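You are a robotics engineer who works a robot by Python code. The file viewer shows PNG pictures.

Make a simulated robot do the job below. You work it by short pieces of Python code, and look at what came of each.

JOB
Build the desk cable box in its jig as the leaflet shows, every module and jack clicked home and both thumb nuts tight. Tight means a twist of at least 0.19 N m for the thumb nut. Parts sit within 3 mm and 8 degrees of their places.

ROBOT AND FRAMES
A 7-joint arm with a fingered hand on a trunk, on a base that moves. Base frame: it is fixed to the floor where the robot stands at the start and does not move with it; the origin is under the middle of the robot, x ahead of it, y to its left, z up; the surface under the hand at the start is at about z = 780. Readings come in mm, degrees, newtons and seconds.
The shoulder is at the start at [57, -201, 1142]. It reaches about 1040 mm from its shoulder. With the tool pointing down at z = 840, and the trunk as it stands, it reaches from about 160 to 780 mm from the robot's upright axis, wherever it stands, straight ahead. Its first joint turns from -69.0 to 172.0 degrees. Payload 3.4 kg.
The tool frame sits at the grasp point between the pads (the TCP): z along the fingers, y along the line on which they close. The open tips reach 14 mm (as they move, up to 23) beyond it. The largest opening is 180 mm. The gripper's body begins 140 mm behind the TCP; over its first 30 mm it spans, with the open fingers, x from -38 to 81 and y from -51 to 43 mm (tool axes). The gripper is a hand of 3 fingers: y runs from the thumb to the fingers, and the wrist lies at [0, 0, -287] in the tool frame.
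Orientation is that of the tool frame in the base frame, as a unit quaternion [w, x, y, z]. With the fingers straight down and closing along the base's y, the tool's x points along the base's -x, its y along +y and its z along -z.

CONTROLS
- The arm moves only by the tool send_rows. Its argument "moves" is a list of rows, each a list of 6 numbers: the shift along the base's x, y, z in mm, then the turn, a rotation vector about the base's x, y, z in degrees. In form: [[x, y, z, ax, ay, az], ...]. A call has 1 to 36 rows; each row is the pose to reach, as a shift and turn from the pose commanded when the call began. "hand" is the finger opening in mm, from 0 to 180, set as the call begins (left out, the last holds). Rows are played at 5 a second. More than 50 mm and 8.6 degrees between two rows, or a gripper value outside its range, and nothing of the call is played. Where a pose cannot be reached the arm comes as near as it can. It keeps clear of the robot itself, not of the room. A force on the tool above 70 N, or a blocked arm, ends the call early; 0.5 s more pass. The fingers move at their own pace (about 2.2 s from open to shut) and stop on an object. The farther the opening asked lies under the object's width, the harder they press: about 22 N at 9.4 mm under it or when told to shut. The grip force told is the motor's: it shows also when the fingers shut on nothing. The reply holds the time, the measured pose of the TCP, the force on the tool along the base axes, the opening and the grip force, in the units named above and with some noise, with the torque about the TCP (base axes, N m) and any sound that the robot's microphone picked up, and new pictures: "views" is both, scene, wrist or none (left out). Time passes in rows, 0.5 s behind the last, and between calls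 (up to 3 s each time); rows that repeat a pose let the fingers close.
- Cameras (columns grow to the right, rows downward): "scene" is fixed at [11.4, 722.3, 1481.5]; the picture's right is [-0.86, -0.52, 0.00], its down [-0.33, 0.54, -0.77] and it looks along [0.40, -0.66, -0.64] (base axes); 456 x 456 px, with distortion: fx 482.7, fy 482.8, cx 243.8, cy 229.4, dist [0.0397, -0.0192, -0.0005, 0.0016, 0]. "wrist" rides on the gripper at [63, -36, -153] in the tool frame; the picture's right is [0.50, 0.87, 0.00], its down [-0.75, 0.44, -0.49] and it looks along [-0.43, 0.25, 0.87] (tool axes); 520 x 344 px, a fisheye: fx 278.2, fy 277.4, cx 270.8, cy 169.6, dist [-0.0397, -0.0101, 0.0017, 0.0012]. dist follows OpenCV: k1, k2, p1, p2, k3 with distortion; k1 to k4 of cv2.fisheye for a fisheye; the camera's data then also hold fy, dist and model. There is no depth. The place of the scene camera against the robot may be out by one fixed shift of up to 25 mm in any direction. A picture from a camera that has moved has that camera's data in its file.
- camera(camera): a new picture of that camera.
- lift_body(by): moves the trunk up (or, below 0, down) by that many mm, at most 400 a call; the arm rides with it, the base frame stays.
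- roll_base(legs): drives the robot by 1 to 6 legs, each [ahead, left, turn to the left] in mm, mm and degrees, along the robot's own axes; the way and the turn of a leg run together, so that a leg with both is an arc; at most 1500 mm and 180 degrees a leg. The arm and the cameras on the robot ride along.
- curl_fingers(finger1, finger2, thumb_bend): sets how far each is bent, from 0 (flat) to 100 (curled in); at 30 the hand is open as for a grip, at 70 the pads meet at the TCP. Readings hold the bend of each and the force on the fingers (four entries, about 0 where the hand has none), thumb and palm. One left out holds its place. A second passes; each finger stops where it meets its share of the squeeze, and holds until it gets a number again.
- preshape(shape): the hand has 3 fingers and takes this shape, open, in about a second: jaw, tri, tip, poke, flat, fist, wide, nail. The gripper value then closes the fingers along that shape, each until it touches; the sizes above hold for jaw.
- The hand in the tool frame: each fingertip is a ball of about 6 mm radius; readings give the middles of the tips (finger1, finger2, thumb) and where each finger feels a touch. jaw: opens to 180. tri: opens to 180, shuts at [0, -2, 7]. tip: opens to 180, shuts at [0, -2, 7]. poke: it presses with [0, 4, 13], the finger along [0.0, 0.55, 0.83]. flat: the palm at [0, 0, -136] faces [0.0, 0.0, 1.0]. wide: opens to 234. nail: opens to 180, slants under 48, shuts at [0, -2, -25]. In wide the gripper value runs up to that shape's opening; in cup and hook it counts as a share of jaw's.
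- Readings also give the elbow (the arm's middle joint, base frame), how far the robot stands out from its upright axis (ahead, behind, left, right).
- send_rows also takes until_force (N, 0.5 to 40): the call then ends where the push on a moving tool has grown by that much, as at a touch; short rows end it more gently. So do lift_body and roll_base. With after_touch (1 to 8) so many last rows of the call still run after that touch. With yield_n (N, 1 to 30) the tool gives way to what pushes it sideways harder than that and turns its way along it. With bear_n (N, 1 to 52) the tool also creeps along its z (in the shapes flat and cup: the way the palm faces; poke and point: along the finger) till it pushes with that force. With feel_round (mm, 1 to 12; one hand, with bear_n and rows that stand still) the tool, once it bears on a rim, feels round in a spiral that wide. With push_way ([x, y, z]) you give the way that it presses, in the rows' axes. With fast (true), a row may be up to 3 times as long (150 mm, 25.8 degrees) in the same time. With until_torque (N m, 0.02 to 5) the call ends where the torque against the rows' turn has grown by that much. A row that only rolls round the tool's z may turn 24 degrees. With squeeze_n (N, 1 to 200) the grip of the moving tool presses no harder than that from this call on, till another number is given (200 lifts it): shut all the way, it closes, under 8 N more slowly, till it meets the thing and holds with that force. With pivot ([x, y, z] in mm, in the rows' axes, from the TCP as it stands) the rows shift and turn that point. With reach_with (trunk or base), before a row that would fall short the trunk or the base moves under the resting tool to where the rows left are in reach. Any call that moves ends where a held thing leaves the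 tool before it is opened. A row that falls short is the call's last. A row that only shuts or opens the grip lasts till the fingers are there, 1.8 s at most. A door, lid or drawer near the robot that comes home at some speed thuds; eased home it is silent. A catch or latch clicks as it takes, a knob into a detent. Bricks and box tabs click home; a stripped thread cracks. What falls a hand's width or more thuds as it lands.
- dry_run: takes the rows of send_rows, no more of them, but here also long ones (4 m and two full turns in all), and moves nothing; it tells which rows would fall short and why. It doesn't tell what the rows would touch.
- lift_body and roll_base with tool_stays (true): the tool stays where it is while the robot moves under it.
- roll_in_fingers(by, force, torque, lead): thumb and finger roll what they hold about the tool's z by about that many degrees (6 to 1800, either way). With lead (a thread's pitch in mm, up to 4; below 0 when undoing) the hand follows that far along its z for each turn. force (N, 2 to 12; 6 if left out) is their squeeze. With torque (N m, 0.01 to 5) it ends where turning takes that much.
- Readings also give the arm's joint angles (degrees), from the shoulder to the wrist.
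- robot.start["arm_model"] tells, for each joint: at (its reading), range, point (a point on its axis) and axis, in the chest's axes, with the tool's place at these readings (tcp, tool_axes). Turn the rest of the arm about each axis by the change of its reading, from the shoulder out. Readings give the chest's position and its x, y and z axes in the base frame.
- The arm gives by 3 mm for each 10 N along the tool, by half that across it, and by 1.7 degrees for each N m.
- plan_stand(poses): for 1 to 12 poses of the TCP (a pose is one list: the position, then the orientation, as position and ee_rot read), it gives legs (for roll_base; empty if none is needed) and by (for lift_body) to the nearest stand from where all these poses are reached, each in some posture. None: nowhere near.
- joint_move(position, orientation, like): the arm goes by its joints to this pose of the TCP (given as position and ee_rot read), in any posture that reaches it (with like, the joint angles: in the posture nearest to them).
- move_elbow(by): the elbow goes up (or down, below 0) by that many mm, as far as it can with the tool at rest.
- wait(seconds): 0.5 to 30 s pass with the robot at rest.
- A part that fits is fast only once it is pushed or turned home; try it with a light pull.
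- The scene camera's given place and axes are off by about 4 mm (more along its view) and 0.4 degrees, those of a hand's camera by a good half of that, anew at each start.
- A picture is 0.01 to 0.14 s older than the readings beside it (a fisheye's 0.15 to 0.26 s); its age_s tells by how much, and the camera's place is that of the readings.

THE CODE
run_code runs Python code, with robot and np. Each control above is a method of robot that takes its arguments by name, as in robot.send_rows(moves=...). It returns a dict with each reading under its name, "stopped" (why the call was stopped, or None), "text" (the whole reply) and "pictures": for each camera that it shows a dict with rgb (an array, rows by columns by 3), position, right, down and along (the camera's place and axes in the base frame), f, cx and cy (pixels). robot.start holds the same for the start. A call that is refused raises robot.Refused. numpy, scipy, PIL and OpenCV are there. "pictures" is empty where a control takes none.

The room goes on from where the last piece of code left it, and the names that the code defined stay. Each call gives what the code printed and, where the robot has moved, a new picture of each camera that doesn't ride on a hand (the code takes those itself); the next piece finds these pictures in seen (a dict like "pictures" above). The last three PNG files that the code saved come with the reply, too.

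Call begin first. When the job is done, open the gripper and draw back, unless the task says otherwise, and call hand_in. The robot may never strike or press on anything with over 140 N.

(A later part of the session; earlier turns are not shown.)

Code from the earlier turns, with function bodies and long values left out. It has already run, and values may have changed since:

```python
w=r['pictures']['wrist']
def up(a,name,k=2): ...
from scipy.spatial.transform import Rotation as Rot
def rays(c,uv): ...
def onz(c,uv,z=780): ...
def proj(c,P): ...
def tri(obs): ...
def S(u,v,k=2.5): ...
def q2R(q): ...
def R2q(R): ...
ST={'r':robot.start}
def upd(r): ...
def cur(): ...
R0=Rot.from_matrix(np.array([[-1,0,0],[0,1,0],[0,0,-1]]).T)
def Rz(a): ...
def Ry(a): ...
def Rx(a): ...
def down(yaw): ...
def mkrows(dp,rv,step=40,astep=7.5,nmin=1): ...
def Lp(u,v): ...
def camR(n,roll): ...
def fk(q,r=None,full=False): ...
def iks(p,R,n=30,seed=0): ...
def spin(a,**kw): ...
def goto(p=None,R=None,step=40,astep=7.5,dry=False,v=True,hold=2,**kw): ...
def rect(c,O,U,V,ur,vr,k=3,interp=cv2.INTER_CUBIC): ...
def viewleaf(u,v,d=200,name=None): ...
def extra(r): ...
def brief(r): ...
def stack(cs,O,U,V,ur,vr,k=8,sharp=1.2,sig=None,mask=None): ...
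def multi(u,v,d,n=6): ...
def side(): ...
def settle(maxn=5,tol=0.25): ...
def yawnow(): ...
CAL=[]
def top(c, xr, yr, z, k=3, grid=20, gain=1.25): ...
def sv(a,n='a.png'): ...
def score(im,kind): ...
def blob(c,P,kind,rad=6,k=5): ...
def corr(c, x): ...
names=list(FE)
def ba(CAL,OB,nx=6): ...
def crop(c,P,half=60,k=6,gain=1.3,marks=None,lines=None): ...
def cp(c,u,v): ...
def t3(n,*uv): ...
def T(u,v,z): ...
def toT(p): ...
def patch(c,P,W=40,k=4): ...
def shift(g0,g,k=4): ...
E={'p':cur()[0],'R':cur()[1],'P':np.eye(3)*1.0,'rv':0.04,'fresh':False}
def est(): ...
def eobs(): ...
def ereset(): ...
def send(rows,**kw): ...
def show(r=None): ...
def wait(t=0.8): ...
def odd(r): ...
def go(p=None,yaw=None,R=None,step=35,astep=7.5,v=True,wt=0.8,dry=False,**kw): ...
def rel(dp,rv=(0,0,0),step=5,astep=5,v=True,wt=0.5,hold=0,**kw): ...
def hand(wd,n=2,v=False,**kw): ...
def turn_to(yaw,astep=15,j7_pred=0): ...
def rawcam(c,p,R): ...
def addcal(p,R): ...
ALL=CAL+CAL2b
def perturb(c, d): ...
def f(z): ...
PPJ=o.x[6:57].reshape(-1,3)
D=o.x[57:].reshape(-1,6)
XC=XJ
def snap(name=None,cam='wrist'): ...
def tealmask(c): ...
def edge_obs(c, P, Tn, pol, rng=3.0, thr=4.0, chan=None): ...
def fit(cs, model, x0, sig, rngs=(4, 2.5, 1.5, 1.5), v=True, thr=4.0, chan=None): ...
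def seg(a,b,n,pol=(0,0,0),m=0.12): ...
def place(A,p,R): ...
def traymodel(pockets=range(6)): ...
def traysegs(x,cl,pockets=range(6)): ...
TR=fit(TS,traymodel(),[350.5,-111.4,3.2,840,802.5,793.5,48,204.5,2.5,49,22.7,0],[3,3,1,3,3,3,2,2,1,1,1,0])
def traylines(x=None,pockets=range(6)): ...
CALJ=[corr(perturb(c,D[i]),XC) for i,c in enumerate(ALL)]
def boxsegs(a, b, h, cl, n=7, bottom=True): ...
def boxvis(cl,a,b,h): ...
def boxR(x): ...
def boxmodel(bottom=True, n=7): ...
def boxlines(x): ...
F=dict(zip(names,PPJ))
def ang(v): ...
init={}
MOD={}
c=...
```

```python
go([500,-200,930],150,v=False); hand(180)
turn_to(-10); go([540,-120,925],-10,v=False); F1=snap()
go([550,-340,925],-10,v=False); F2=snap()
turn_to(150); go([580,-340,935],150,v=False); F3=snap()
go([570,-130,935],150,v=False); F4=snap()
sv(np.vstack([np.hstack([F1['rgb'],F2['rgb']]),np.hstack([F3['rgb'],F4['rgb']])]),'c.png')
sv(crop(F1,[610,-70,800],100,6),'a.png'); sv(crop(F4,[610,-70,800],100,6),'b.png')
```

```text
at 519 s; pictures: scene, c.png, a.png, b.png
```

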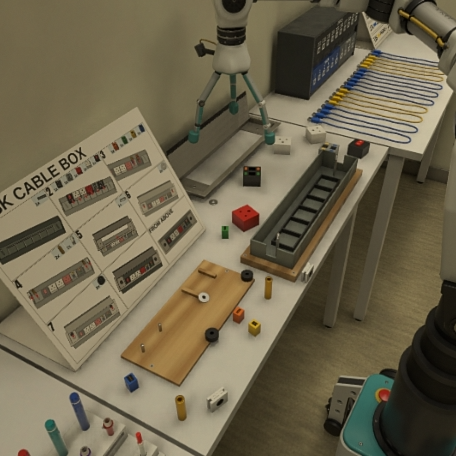

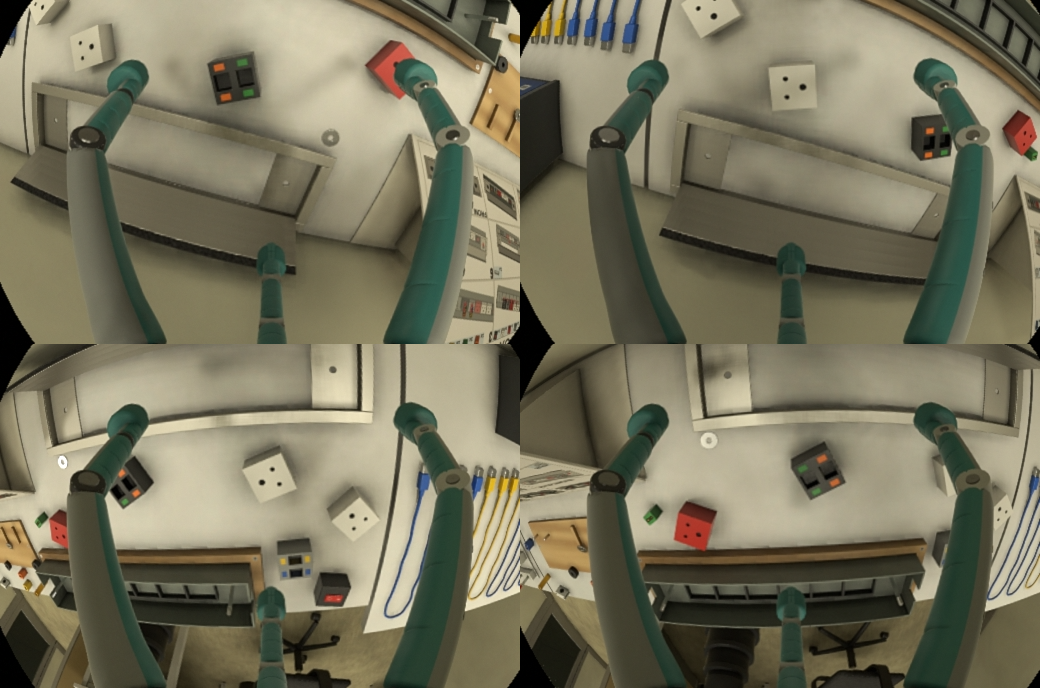

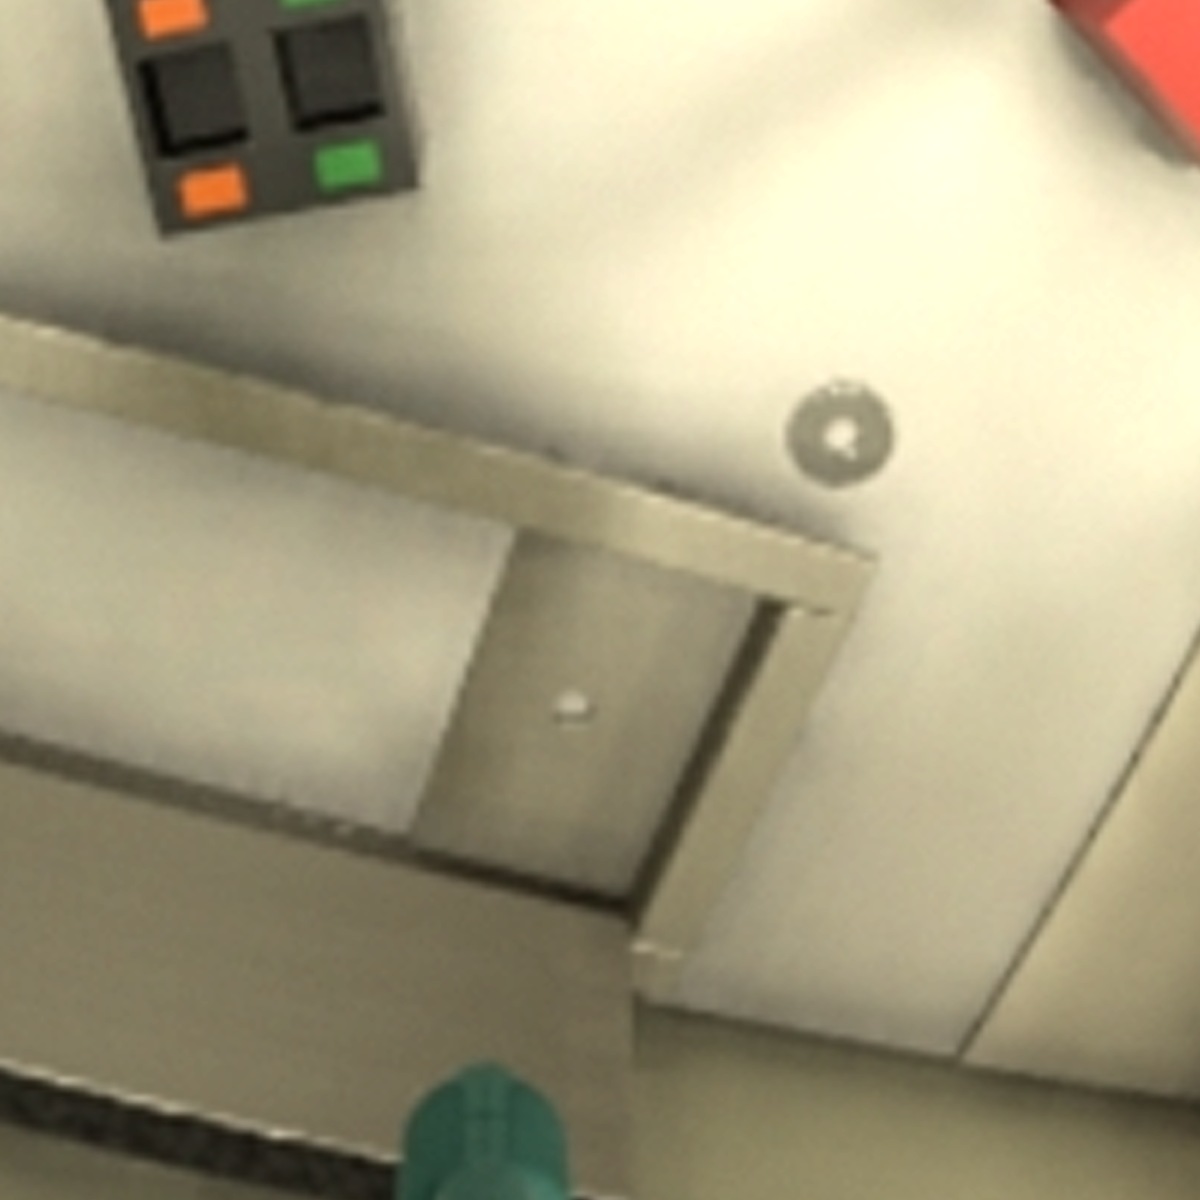

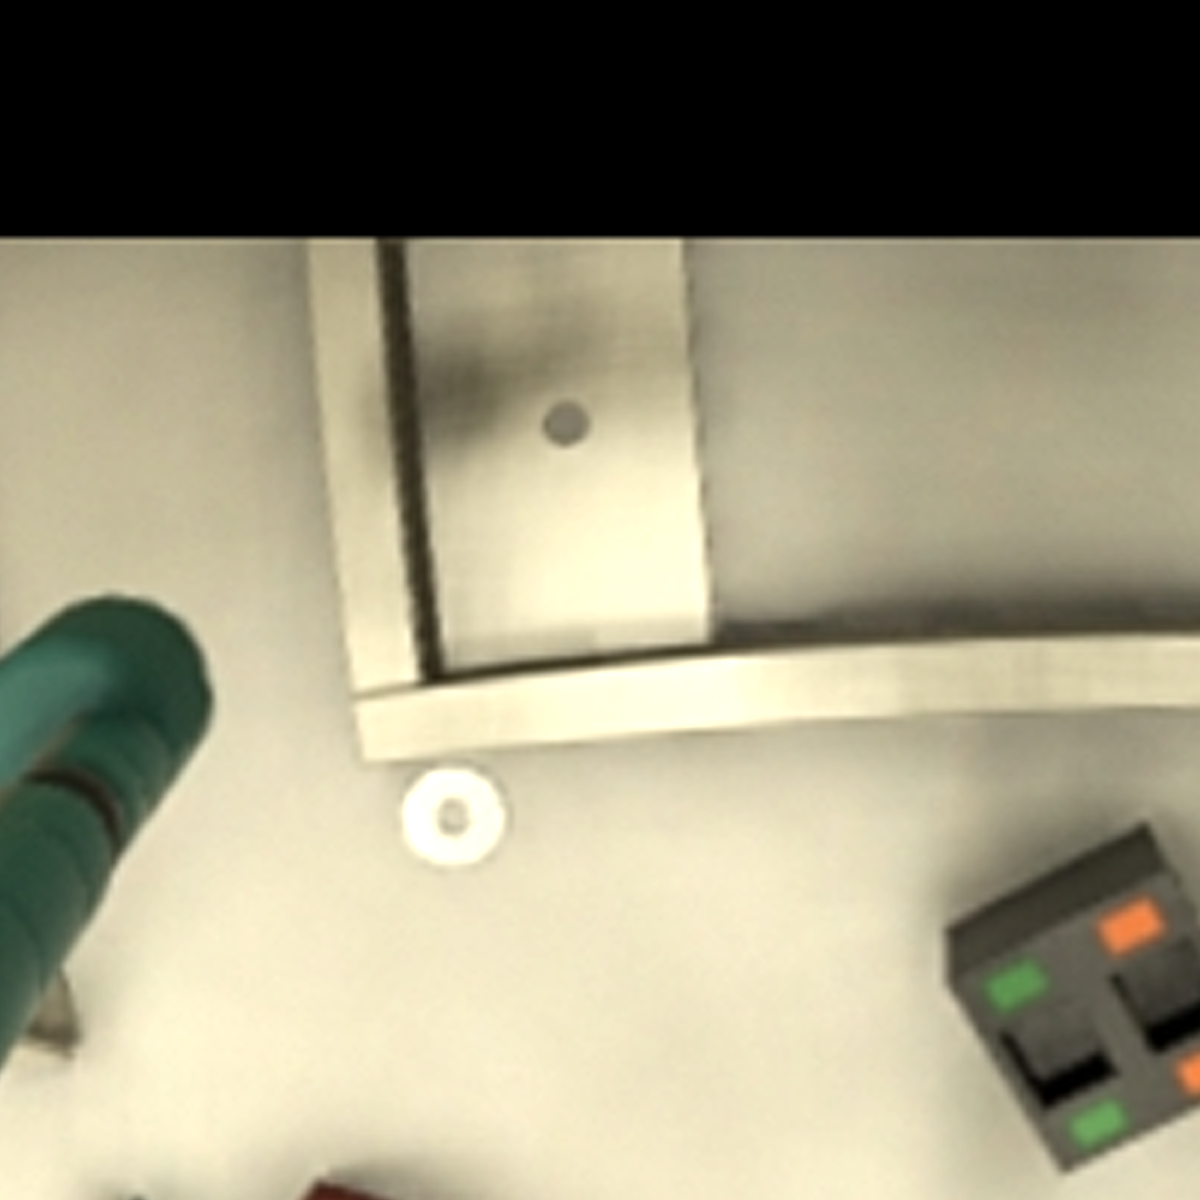

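```python
def t2(n,A,B,a,b):
    p,r=tri([cp(A,*a),cp(B,*b)]); print(n,p,r); return p
t2('corner',F1,F4,(877,561),(364,764))
t2('inner corner',F1,F4,(787,606),(424,684))
t2('hole',F1,F4,(573,707),(565,423))
t2('washer',F1,F4,(840,434),(454,817))
t2('shelf edge at near rail',F1,F4,(517,531),(710,640))
print('lid top corner',tri([(F1,(296,274)),(CAL[4],(283,996-688)),(w,S(729,629))]))
print('lid top corner r',tri([(F1,(11,181)),(F2,(659-520,235))]))
sv(crop(F2,[640,-400,810],100,6),'a.png'); sv(crop(F3,[620,-410,800],100,6),'b.png')
```

```text
corner [581.7 -22.7 801.6] [0.6 0.6]
inner corner [596.3 -36.2 803.1] [0.3 0.3]
hole [642.4 -61.4 785.2] [0.9 0.9]
washer [565.7 -34.4 783.8] [0.9 0.9]
shelf edge at near rail [600.8 -89.6 799.4] [1.3 1.3]
lid top corner (array([714.5, -20.7, 862.5]), array([4.3, 2.9, 5.5]))
lid top corner r (array([ 715.6, -432.4,  883.3]), array([1., 1.]))
at 519 s; pictures: a.png, b.png
```

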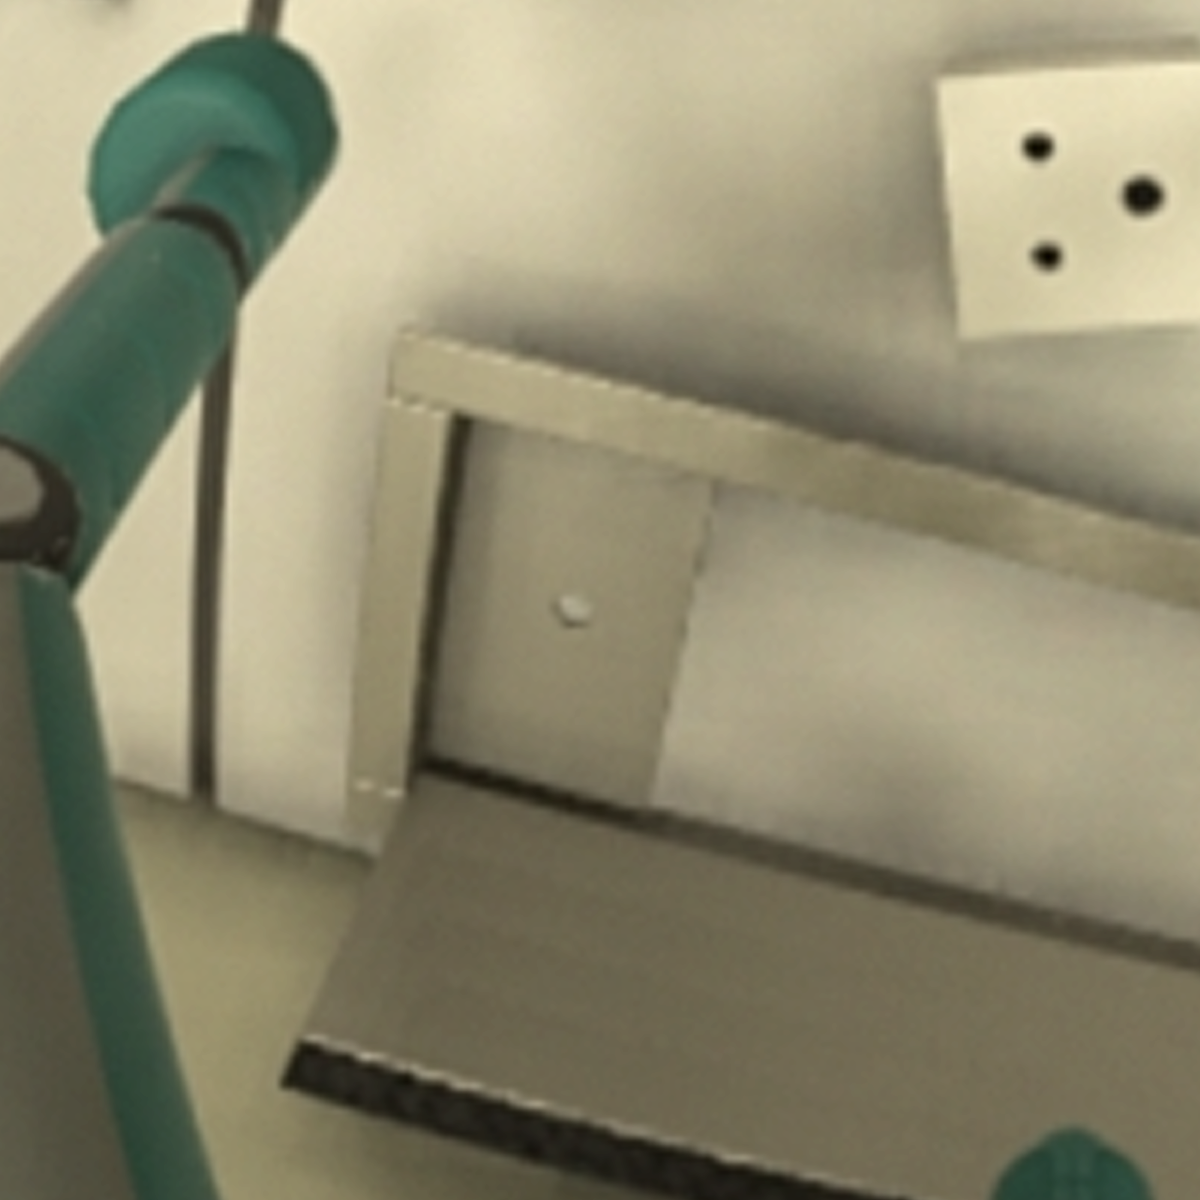

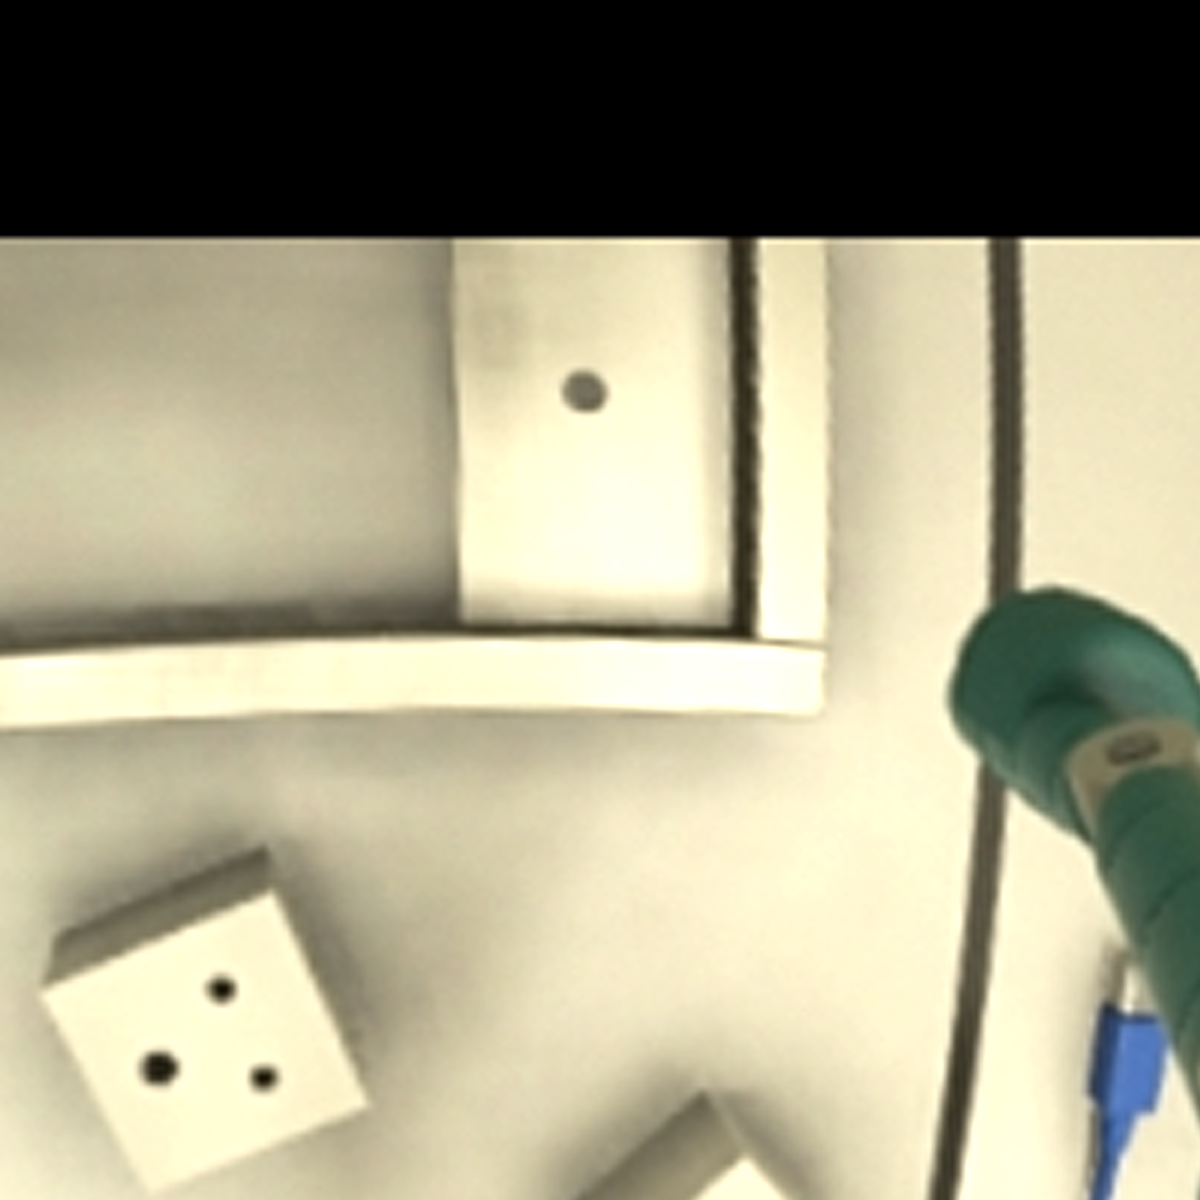

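```python
HB=np.array([22.4,22.4,32.0])
for k in MOD: MOD[k][6:9]=HB
def yawof(R): return (R*R0.inv()).as_euler('ZYX',degrees=True)[0]
def wrap(a): return (a+180)%360-180
def aim(c,target,yaw,z=None,v=False,gain=1.0,**kw):
    # move so the true TCP (as the picture's pose has it) comes to target
    p,R=c['pose']; d=(np.array(target,float)-p)*gain
    if z is None: d[2]=0
    else: d[2]=z-E['p'][2]
    return rel(d,(0,0,wrap(yaw-yawof(R))),v=v,**kw)
def premod(k,dy=180,off=2.0,zh=860):
    m=MOD[k]; yaw=m[3]+dy
    hand(72); turn_to(yaw)
    tgt=m[:3]-down(yaw).apply([0,off,0]); go([*tgt[:2],zh+30],yaw,v=False); go([*tgt[:2],zh],yaw,v=False,until_force=4,step=10)
    c=snap(); x=fit([c],boxmodel(),m,[3,3,0.6,3,0,0,0,0,0],rngs=(4,2,1.5),thr=6); MOD[k]=x
    yaw=x[3]+dy; tgt=x[:3]-down(yaw).apply([0,off,0]); print('pose',c['pose'][0],'target',tgt)
    sv(crop(c,x[:3],80,6,lines=boxlines(x)),'a.png')
    aim(c,tgt,yaw)
    return c
go([531,-161,935],v=False)
c=premod('black')
rel([0,0,814-E['p'][2]],step=5,until_force=3)
c=snap(); x=fit([c],boxmodel(),MOD['black'],[3,3,1,3,0,0,0,0,0],rngs=(4,2,1.5),thr=6)
print(c['pose'][1].inv().apply(x[:3]-c['pose'][0]))
sv(crop(c,x[:3],100,5,lines=boxlines(x)),'b.png')
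```

```text
fit [532.09, -159.78, 813.57, -60.49, 0.0, 0.0, 22.4, 22.4, 32.0] n 31 of 33 inl 31 med 0.08
pose [ 535.2 -158.   861.6] target [ 533.8 -158.8  813.6]
t=533.4 est=[ 532.1 -160.4  813.9] rd=[ 533.  -158.1  813.3] T=[178.6 -59.1 813.9] ypr=[119.6  -0.   -0. ] F=[-0.5 -0.1  0.4] M=[0.03, -0.02, -0.01] w=71.7 g=0.1 ff=[0.0, 0.0, 0.1, 0.0, 0.1, 0.0] j7=14.8 mean force: [-0.15, -0.31, -0.09]
fit [532.46, -160.42, 813.52, -60.57, 0.0, 0.0, 22.4, 22.4, 32.0] n 1 of 52 inl 1 med 0.01
[2.1 2.8 0.4]
at 533 s; pictures: scene, a.png, b.png
```

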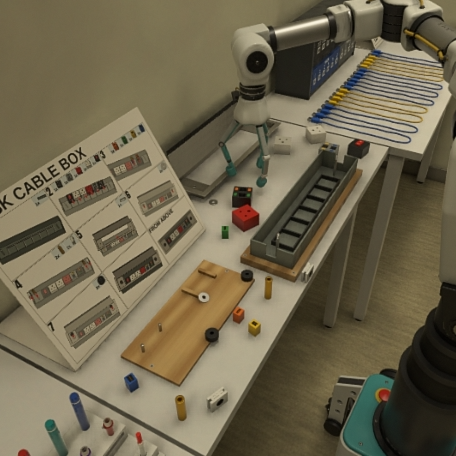

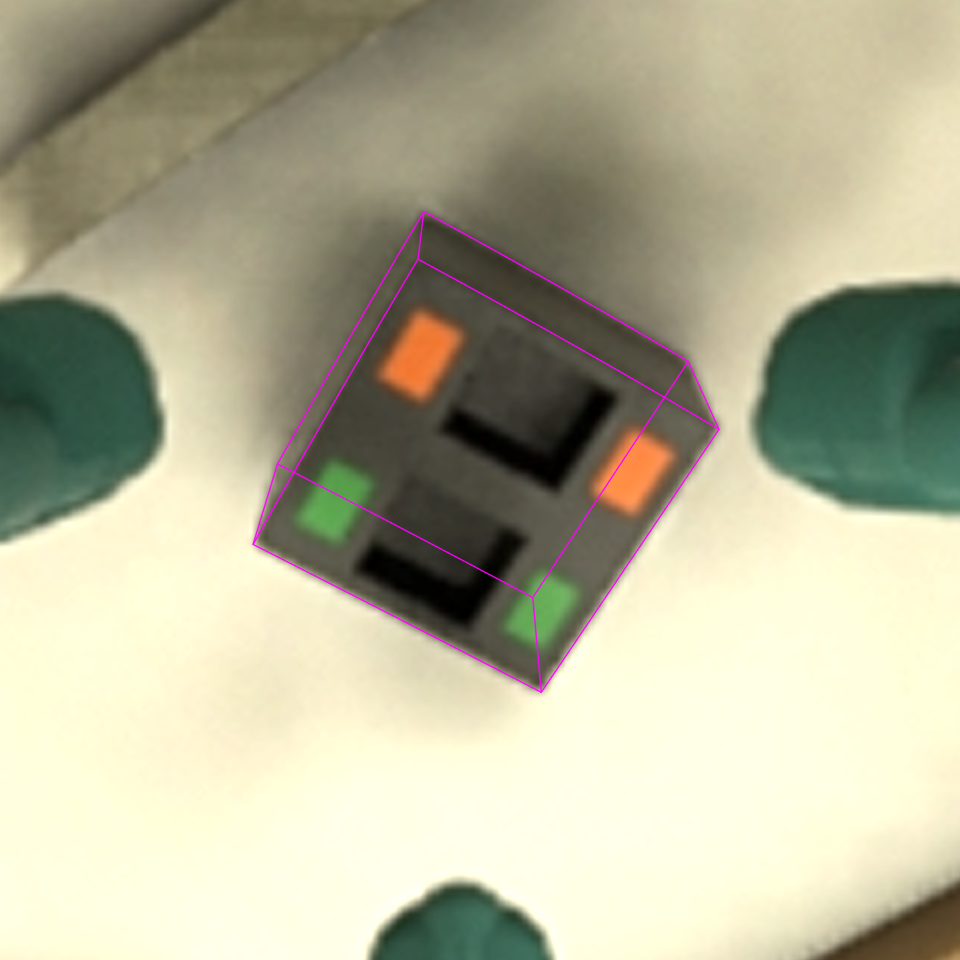

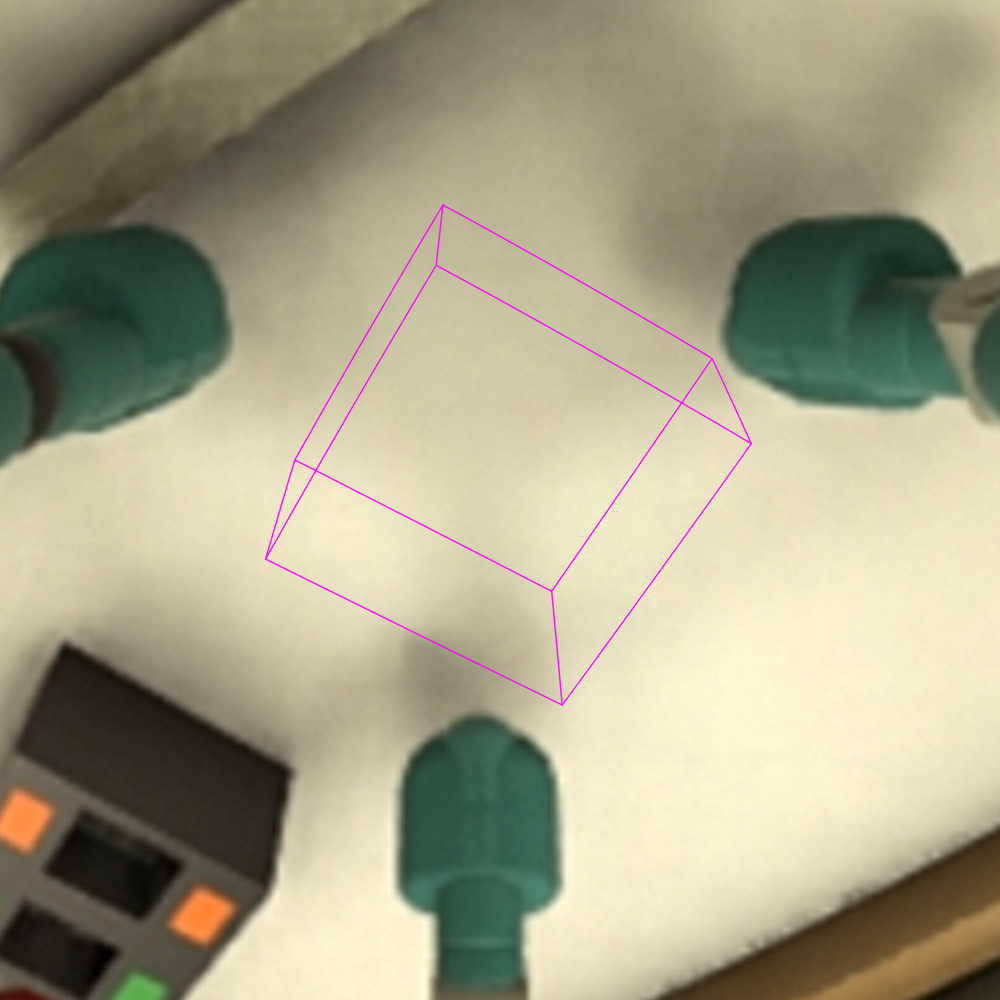

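```python
rel([0,0,70],step=15,v=False); hand(150)
go([490,-100,900],150,v=False); c=snap()
sv(top(c,(380,600),(-220,80),813.5,4),'a.png')
```

```text
at 539 s; pictures: scene, a.png
```

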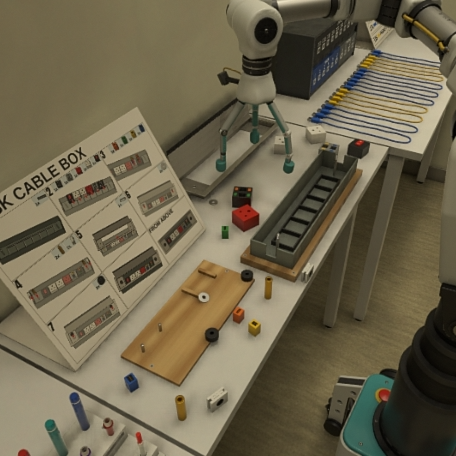

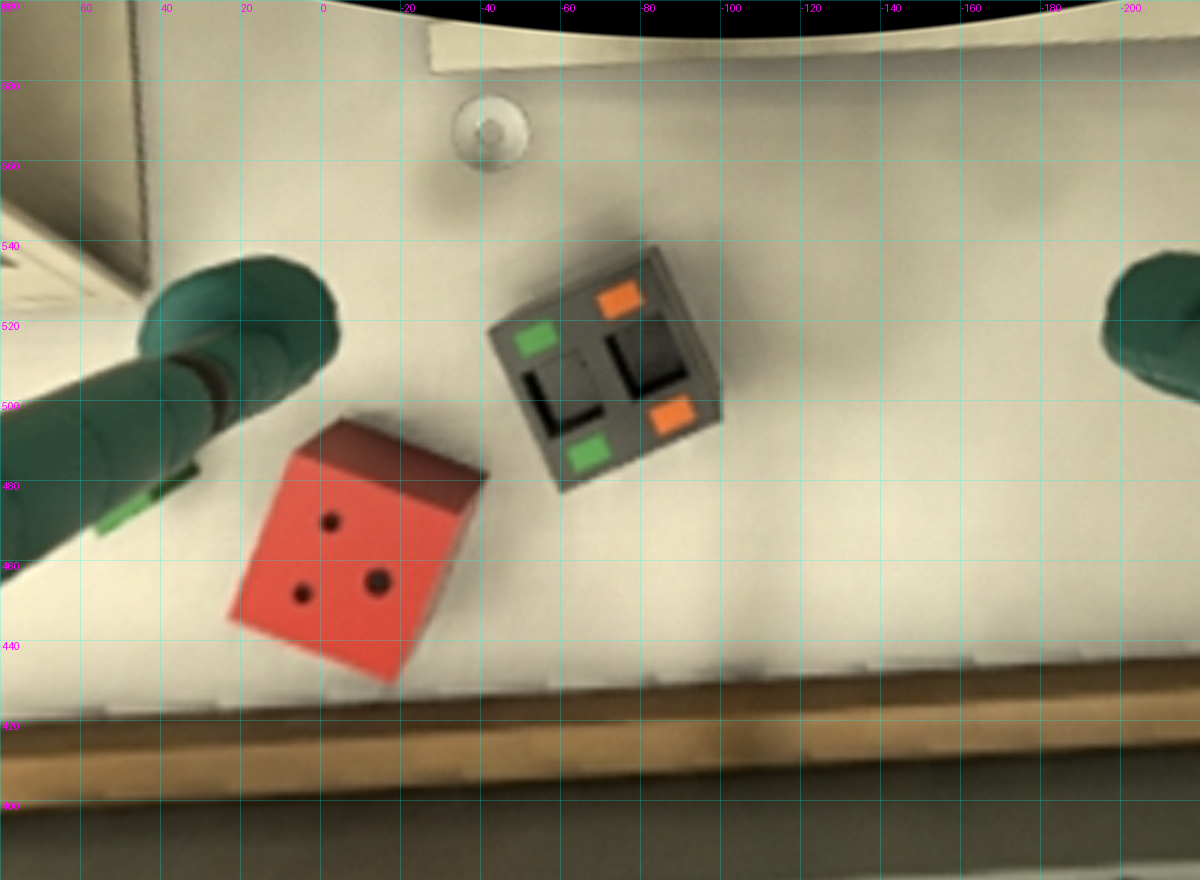

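```python
MOD['black'][:2]=[506,-71]; MOD['black'][3]=-65
MOD['black']=fit([c],boxmodel(),MOD['black'],[3,3,0.6,3,0,0,0,0,0],rngs=(4,2,1.5),thr=6)
def inhand(c,x):
    p,R=c['pose']; return R.inv().apply(x[:3]-p), (R.inv()*boxR(x)*Ry(180).inv()).as_euler('ZYX',degrees=True)
def premod(k,dy=180,off=2.0,wd=68,zg=814.5):
    m=MOD[k]; yaw=m[3]+dy
    hand(wd); turn_to(yaw)
    tgt=m[:3]-down(yaw).apply([0,off,0]); go([*tgt[:2],885],yaw,v=False); go([*tgt[:2],838],yaw,v=False,until_force=3,step=10)
    c=snap(); x=fit([c],boxmodel(),m,[3,3,0.6,3,0,0,0,0,0],rngs=(4,2,1.5),thr=6); MOD[k]=x
    yaw=x[3]+dy; tgt=x[:3]-down(yaw).apply([0,off,0]); print('pose',c['pose'][0],'target',tgt)
    sv(crop(c,x[:3],100,5,lines=boxlines(x)),'a.png')
    aim(c,tgt,yaw)
    rel([0,0,zg-E['p'][2]],step=3,until_force=2.5)
    c=snap(); x=fit([c],boxmodel(),MOD[k],[3,3,1,3,0,0,0,0,0],rngs=(4,2,1.5),thr=6); MOD[k]=x
    print('in hand',inhand(c,x))
    sv(crop(c,x[:3],100,5,lines=boxlines(x)),'b.png')
    return c
c=premod('black',wd=65)
```

```text
fit [506.23, -70.95, 813.56, -65.82, 0.0, 0.0, 22.4, 22.4, 32.0] n 30 of 33 inl 29 med 0.13
fit [504.88, -69.85, 813.87, -65.29, 0.0, 0.0, 22.4, 22.4, 32.0] n 45 of 52 inl 42 med 0.1
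pose [507.8 -69.7 839.5] target [506.7 -69.  813.9]
t=551.9 est=[506.8 -69.3 814.5] rd=[508.  -68.5 814.3] T=[158.5  33.3 814.5] ypr=[114.6  -0.   -0. ] F=[-0.3  0.4  0.6] M=[0.02, 0.01, -0.01] w=65.0 g=0.0 ff=[0.0, 0.0, 0.1, 0.0, 0.0, 0.0] j7=32.2 mean force: [-0.18, 0.03, 0.46]
fit [504.47, -70.57, 814.64, -65.51, 0.0, 0.0, 22.4, 22.4, 32.0] n 42 of 52 inl 39 med 0.1
in hand (array([-0.5,  3.3,  1.4]), array([-179.8,   -0.2,    0.1]))
at 552 s; pictures: scene, a.png, b.png
```

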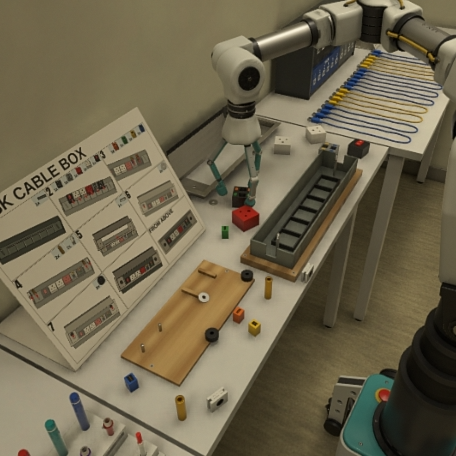

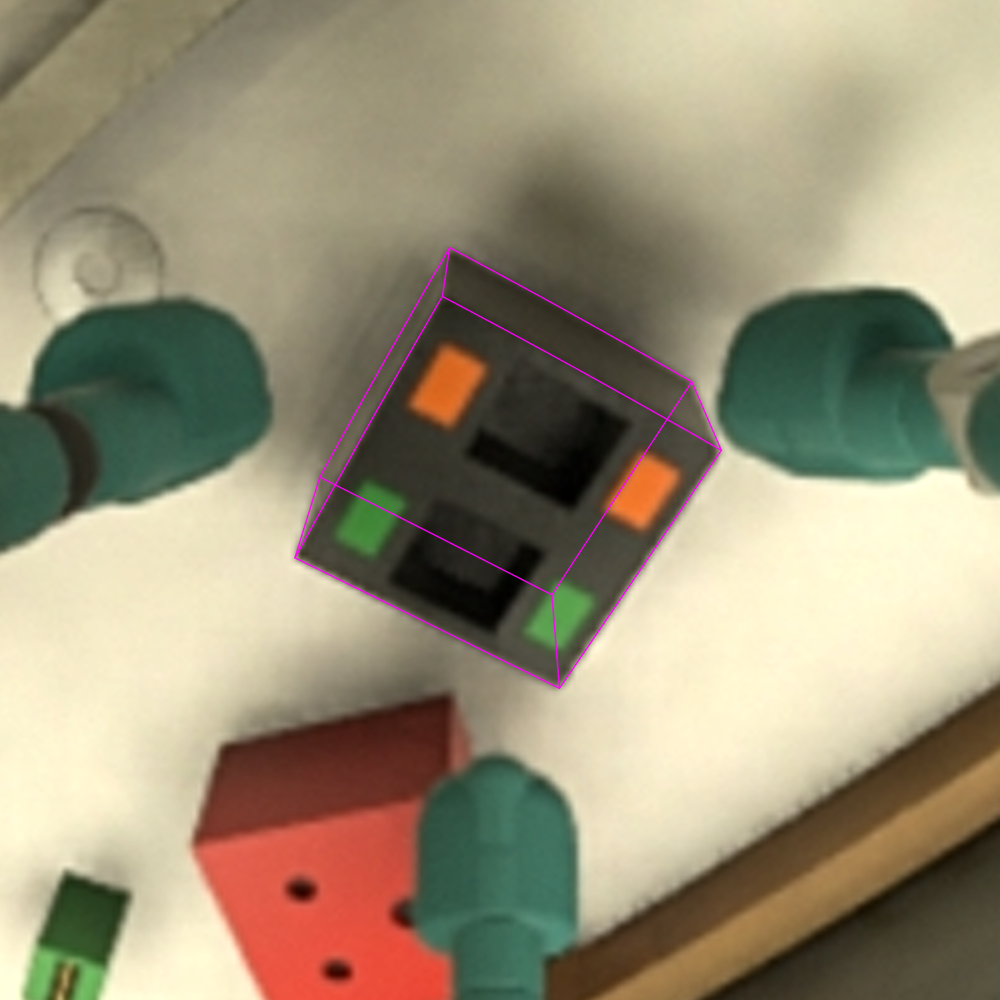

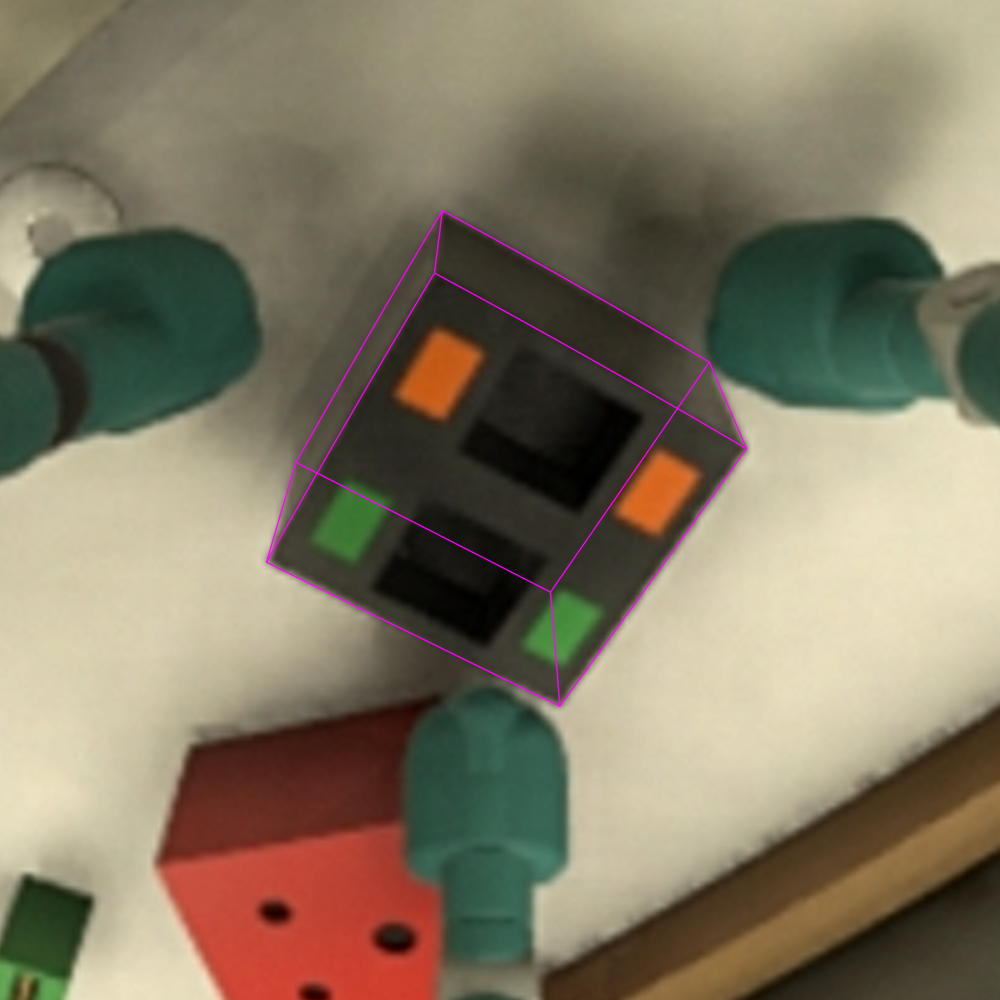

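```python
r=hand(0,n=4,squeeze_n=10,v=True); wait(1.0); show(); print(ST['r']['fingertips'])
c=snap(); x=fit([c],boxmodel(),MOD['black'],[3,3,2,3,2,2,0,0,0],rngs=(5,3,1.5),thr=6); print('in hand',inhand(c,x))
def tohand(c,x):
    p,R=c['pose']; return R.inv().apply(x[:3]-p), R.inv()*boxR(x)
def fromhand(c,h,dims):
    p,R=c['pose']; return np.r_[p+R.apply(h[0]),(R*h[1]).as_euler('ZYX',degrees=True),dims]
H=tohand(c,x)
rel([0,0,25],step=5)
c=snap(); x=fit([c],boxmodel(),fromhand(c,H,HB),[3,3,2,3,3,3,0,0,0],rngs=(5,3,1.5),thr=6); print('in hand',inhand(c,x)); H=tohand(c,x)
sv(crop(c,x[:3],100,5,lines=boxlines(x)),'b.png')
```

```text
t=554.0 est=[506.8 -69.3 814.5] rd=[508.  -68.6 814.3] T=[158.5  33.3 814.5] ypr=[114.6  -0.   -0. ] F=[ 0.3 -0.4  1. ] M=[0.0, 0.01, 0.03] w=43.3 g=9.6 ff=[7.6, 7.6, 0.0, 0.0, 7.3, 0.0] j7=32.2 mean force: [-0.04, 0.02, -0.01] | touch: [[21.7, 14.7, 7.2], [-23.4, 14.7, 7.5], [0.1, -17.0, 5.6]]
t=555.0 est=[506.8 -69.3 814.5] rd=[508.  -68.6 814.3] T=[158.5  33.3 814.5] ypr=[114.6  -0.   -0. ] F=[-0.5 -0.3 -0.5] M=[0.0, 0.01, 0.01] w=43.3 g=10.0 ff=[7.5, 7.7, 0.0, 0.1, 7.3, 0.1] j7=32.2 mean force: [0.0, 0.03, -0.08] | touch: [[21.8, 15.7, 7.2], [-22.8, 15.2, 7.3], [0.2, -16.0, 6.3]]
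[[25.6, 14.9, 6.8], [-26.4, 15.6, 7.4], [0.0, -21.0, 6.4]]
fit [502.74, -71.58, 815.49, -65.01, -0.3, 0.37, 22.4, 22.4, 32.0] n 23 of 52 inl 21 med 0.09
in hand (array([-0.4,  5.3,  0.6]), array([179.7,  -0.5,  -0.3]))
t=556.9 est=[506.9 -69.3 839.5] rd=[507.6 -69.3 839.2] T=[158.5  33.3 839.5] ypr=[114.6  -0.   -0. ] F=[-0.1  0.5  0. ] M=[0.03, 0.02, -0.02] w=43.3 g=9.9 ff=[8.0, 7.9, 0.1, 0.0, 7.2, 0.1] j7=32.1 mean force: [0.31, 0.22, -0.67] | touch: [[22.1, 14.5, 6.8], [-22.3, 15.0, 6.9], [0.1, -17.2, 6.1]]
fit [502.34, -71.34, 838.36, -64.78, -0.19, 0.62, 22.4, 22.4, 32.0] n 26 of 52 inl 24 med 0.09
in hand (array([-0.3,  5.3,  0.6]), array([179.6,  -0.4,  -0.6]))
at 557 s; pictures: scene, b.png
```

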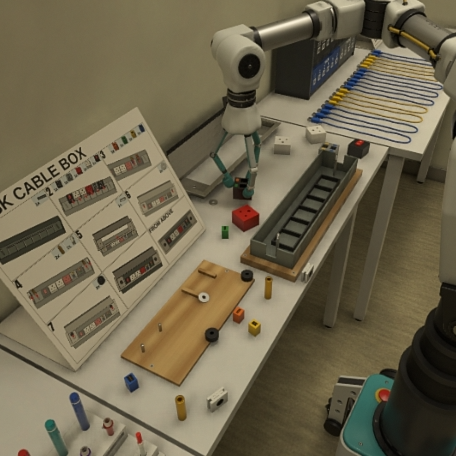

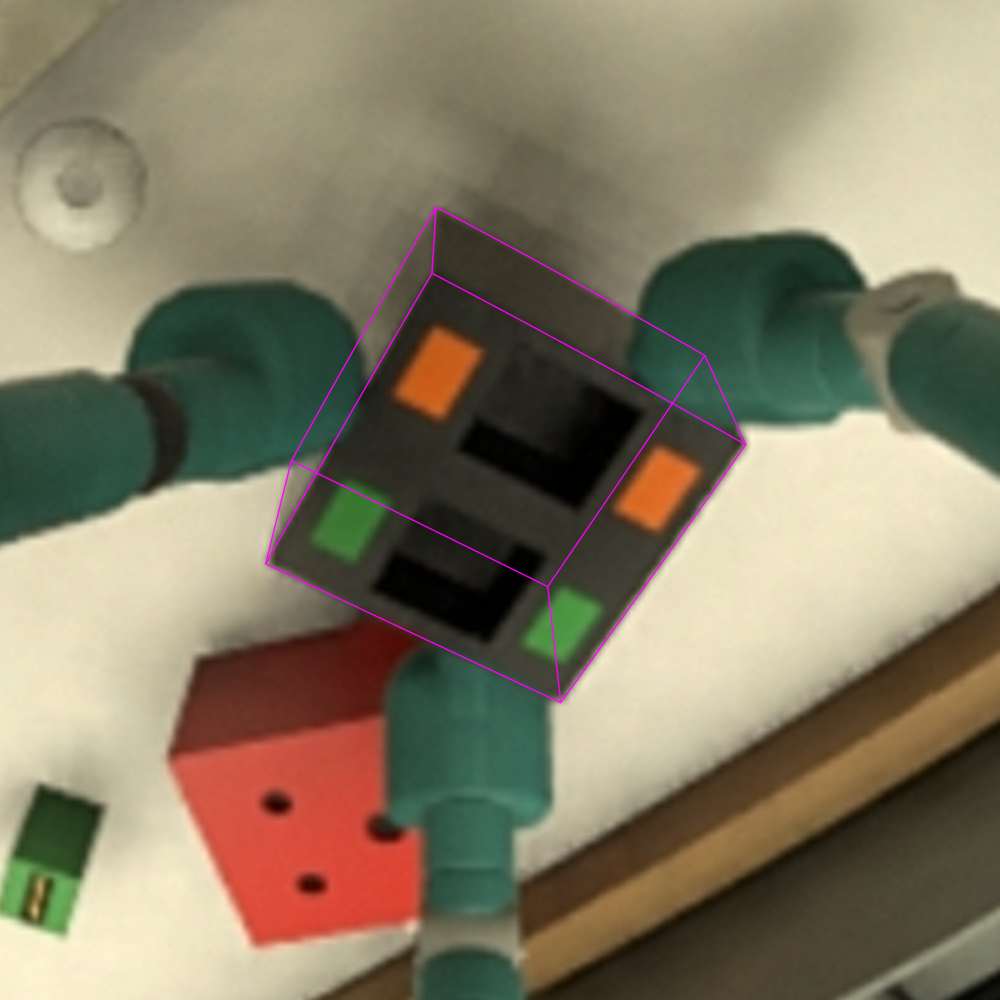

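```python
TO=np.array([350.3,-111.0,0]); TA=3.25; TX=Rz(TA).apply([1,0,0]); TY=Rz(TA).apply([0,1,0]); TR[:3]=[350.3,-111.0,3.25]
PITCH=49.15
def PV(i): return (i-2.5)*PITCH
EMPTY=[0,1,2,3,4,5]
def rigid_to(c,x,pt,yaw,ref=None,level=True,dz=None,v=False,**kw):
    # move the held part (pose x in picture c) so its reference point comes to pt (xy) and it is level at this yaw
    p,R=c['pose']; Rp=boxR(x); dR=(Rz(yaw)*Rp.inv()) if level else Rz(wrap(yaw-x[3]))
    q=x[:3]+Rp.apply(ref if ref is not None else [0,0,0])
    d=np.array(pt,float)-(p+dR.apply(q-p)); d[2]=0 if dz is None else dz
    return rel(d,dR.as_rotvec(degrees=True),v=v,**kw)
def lookmod(i,img='a.png'):
    global H
    c=snap(); x=fit([c],boxmodel(n=12),fromhand(c,H,HB),[2,2,1,2,1.5,1.5,0,0,0],rngs=(3,2,1.5),thr=5,v=False); H=tohand(c,x)
    t=fit([c],traymodel([j for j in EMPTY if j!=i]),TR,[1.5,1.5,0.25,0,0,0,0,0,0,0,0,0.6],rngs=(3,2,1.5),v=False)
    pk=np.array([t[0],t[1],0])+Rz(t[2]).apply([0,PV(i),t[4]+t[11]])
    b=x[:3]+boxR(x).apply([0,0,-32]); e=Rz(-t[2]).apply(b-pk)
    print('inhand',inhand(c,x)[0],'tray',np.round(t[[0,1,2,11]],2).tolist(),'| bottom-pocket (u,v,z)',np.round(e,2).tolist(),'dyaw',round(wrap(x[3]-t[2]),2),'tilt',np.round(x[4:6],2).tolist())
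    if img: sv(crop(c,x[:3],110,5,lines=boxlines(x)+traylines(t)),img)
    return c,x,t,pk,e
def carrymod(i,zt=846):
    go([*E['p'][:2],900],v=False,step=15)
    Rt=Rz(TA)*H[1].inv(); p=T(0,PV(i),0)-Rt.apply(H[0])
    turn_to(yawof(Rt),astep=10)
    go([*p[:2],900],R=Rt,v=False,step=25)
    go([*p[:2],zt],R=Rt,v=True,step=8,until_force=2.5)
carrymod(0)
c,x,t,pk,e=lookmod(0)
```

```text
t=568.5 est=[ 357.3 -228.2  846.1] rd=[ 357.4 -226.8  846.8] T=[   0.4 -117.4  846.1] ypr=[-177.2   -0.4    0.6] F=[-0.2  0.7  0.5] M=[-0.02, 0.01, 0.02] w=42.2 g=10.0 ff=[9.7, 9.7, 0.1, 0.0, 5.4, 0.0] j7=-41.4 mean force: [-0.13, 0.01, -0.27] | touch: [[21.9, 15.7, 7.2], [-23.1, 16.5, 6.6], [0.6, -15.4, 5.9]]
inhand [ 0.   6.3 -0.7] tray [349.09, -110.74, 3.22, 0.1] | bottom-pocket (u,v,z) [3.09, 0.66, 12.94] dyaw -1.02 tilt [-0.65, 0.75]
at 569 s; pictures: scene, a.png
```

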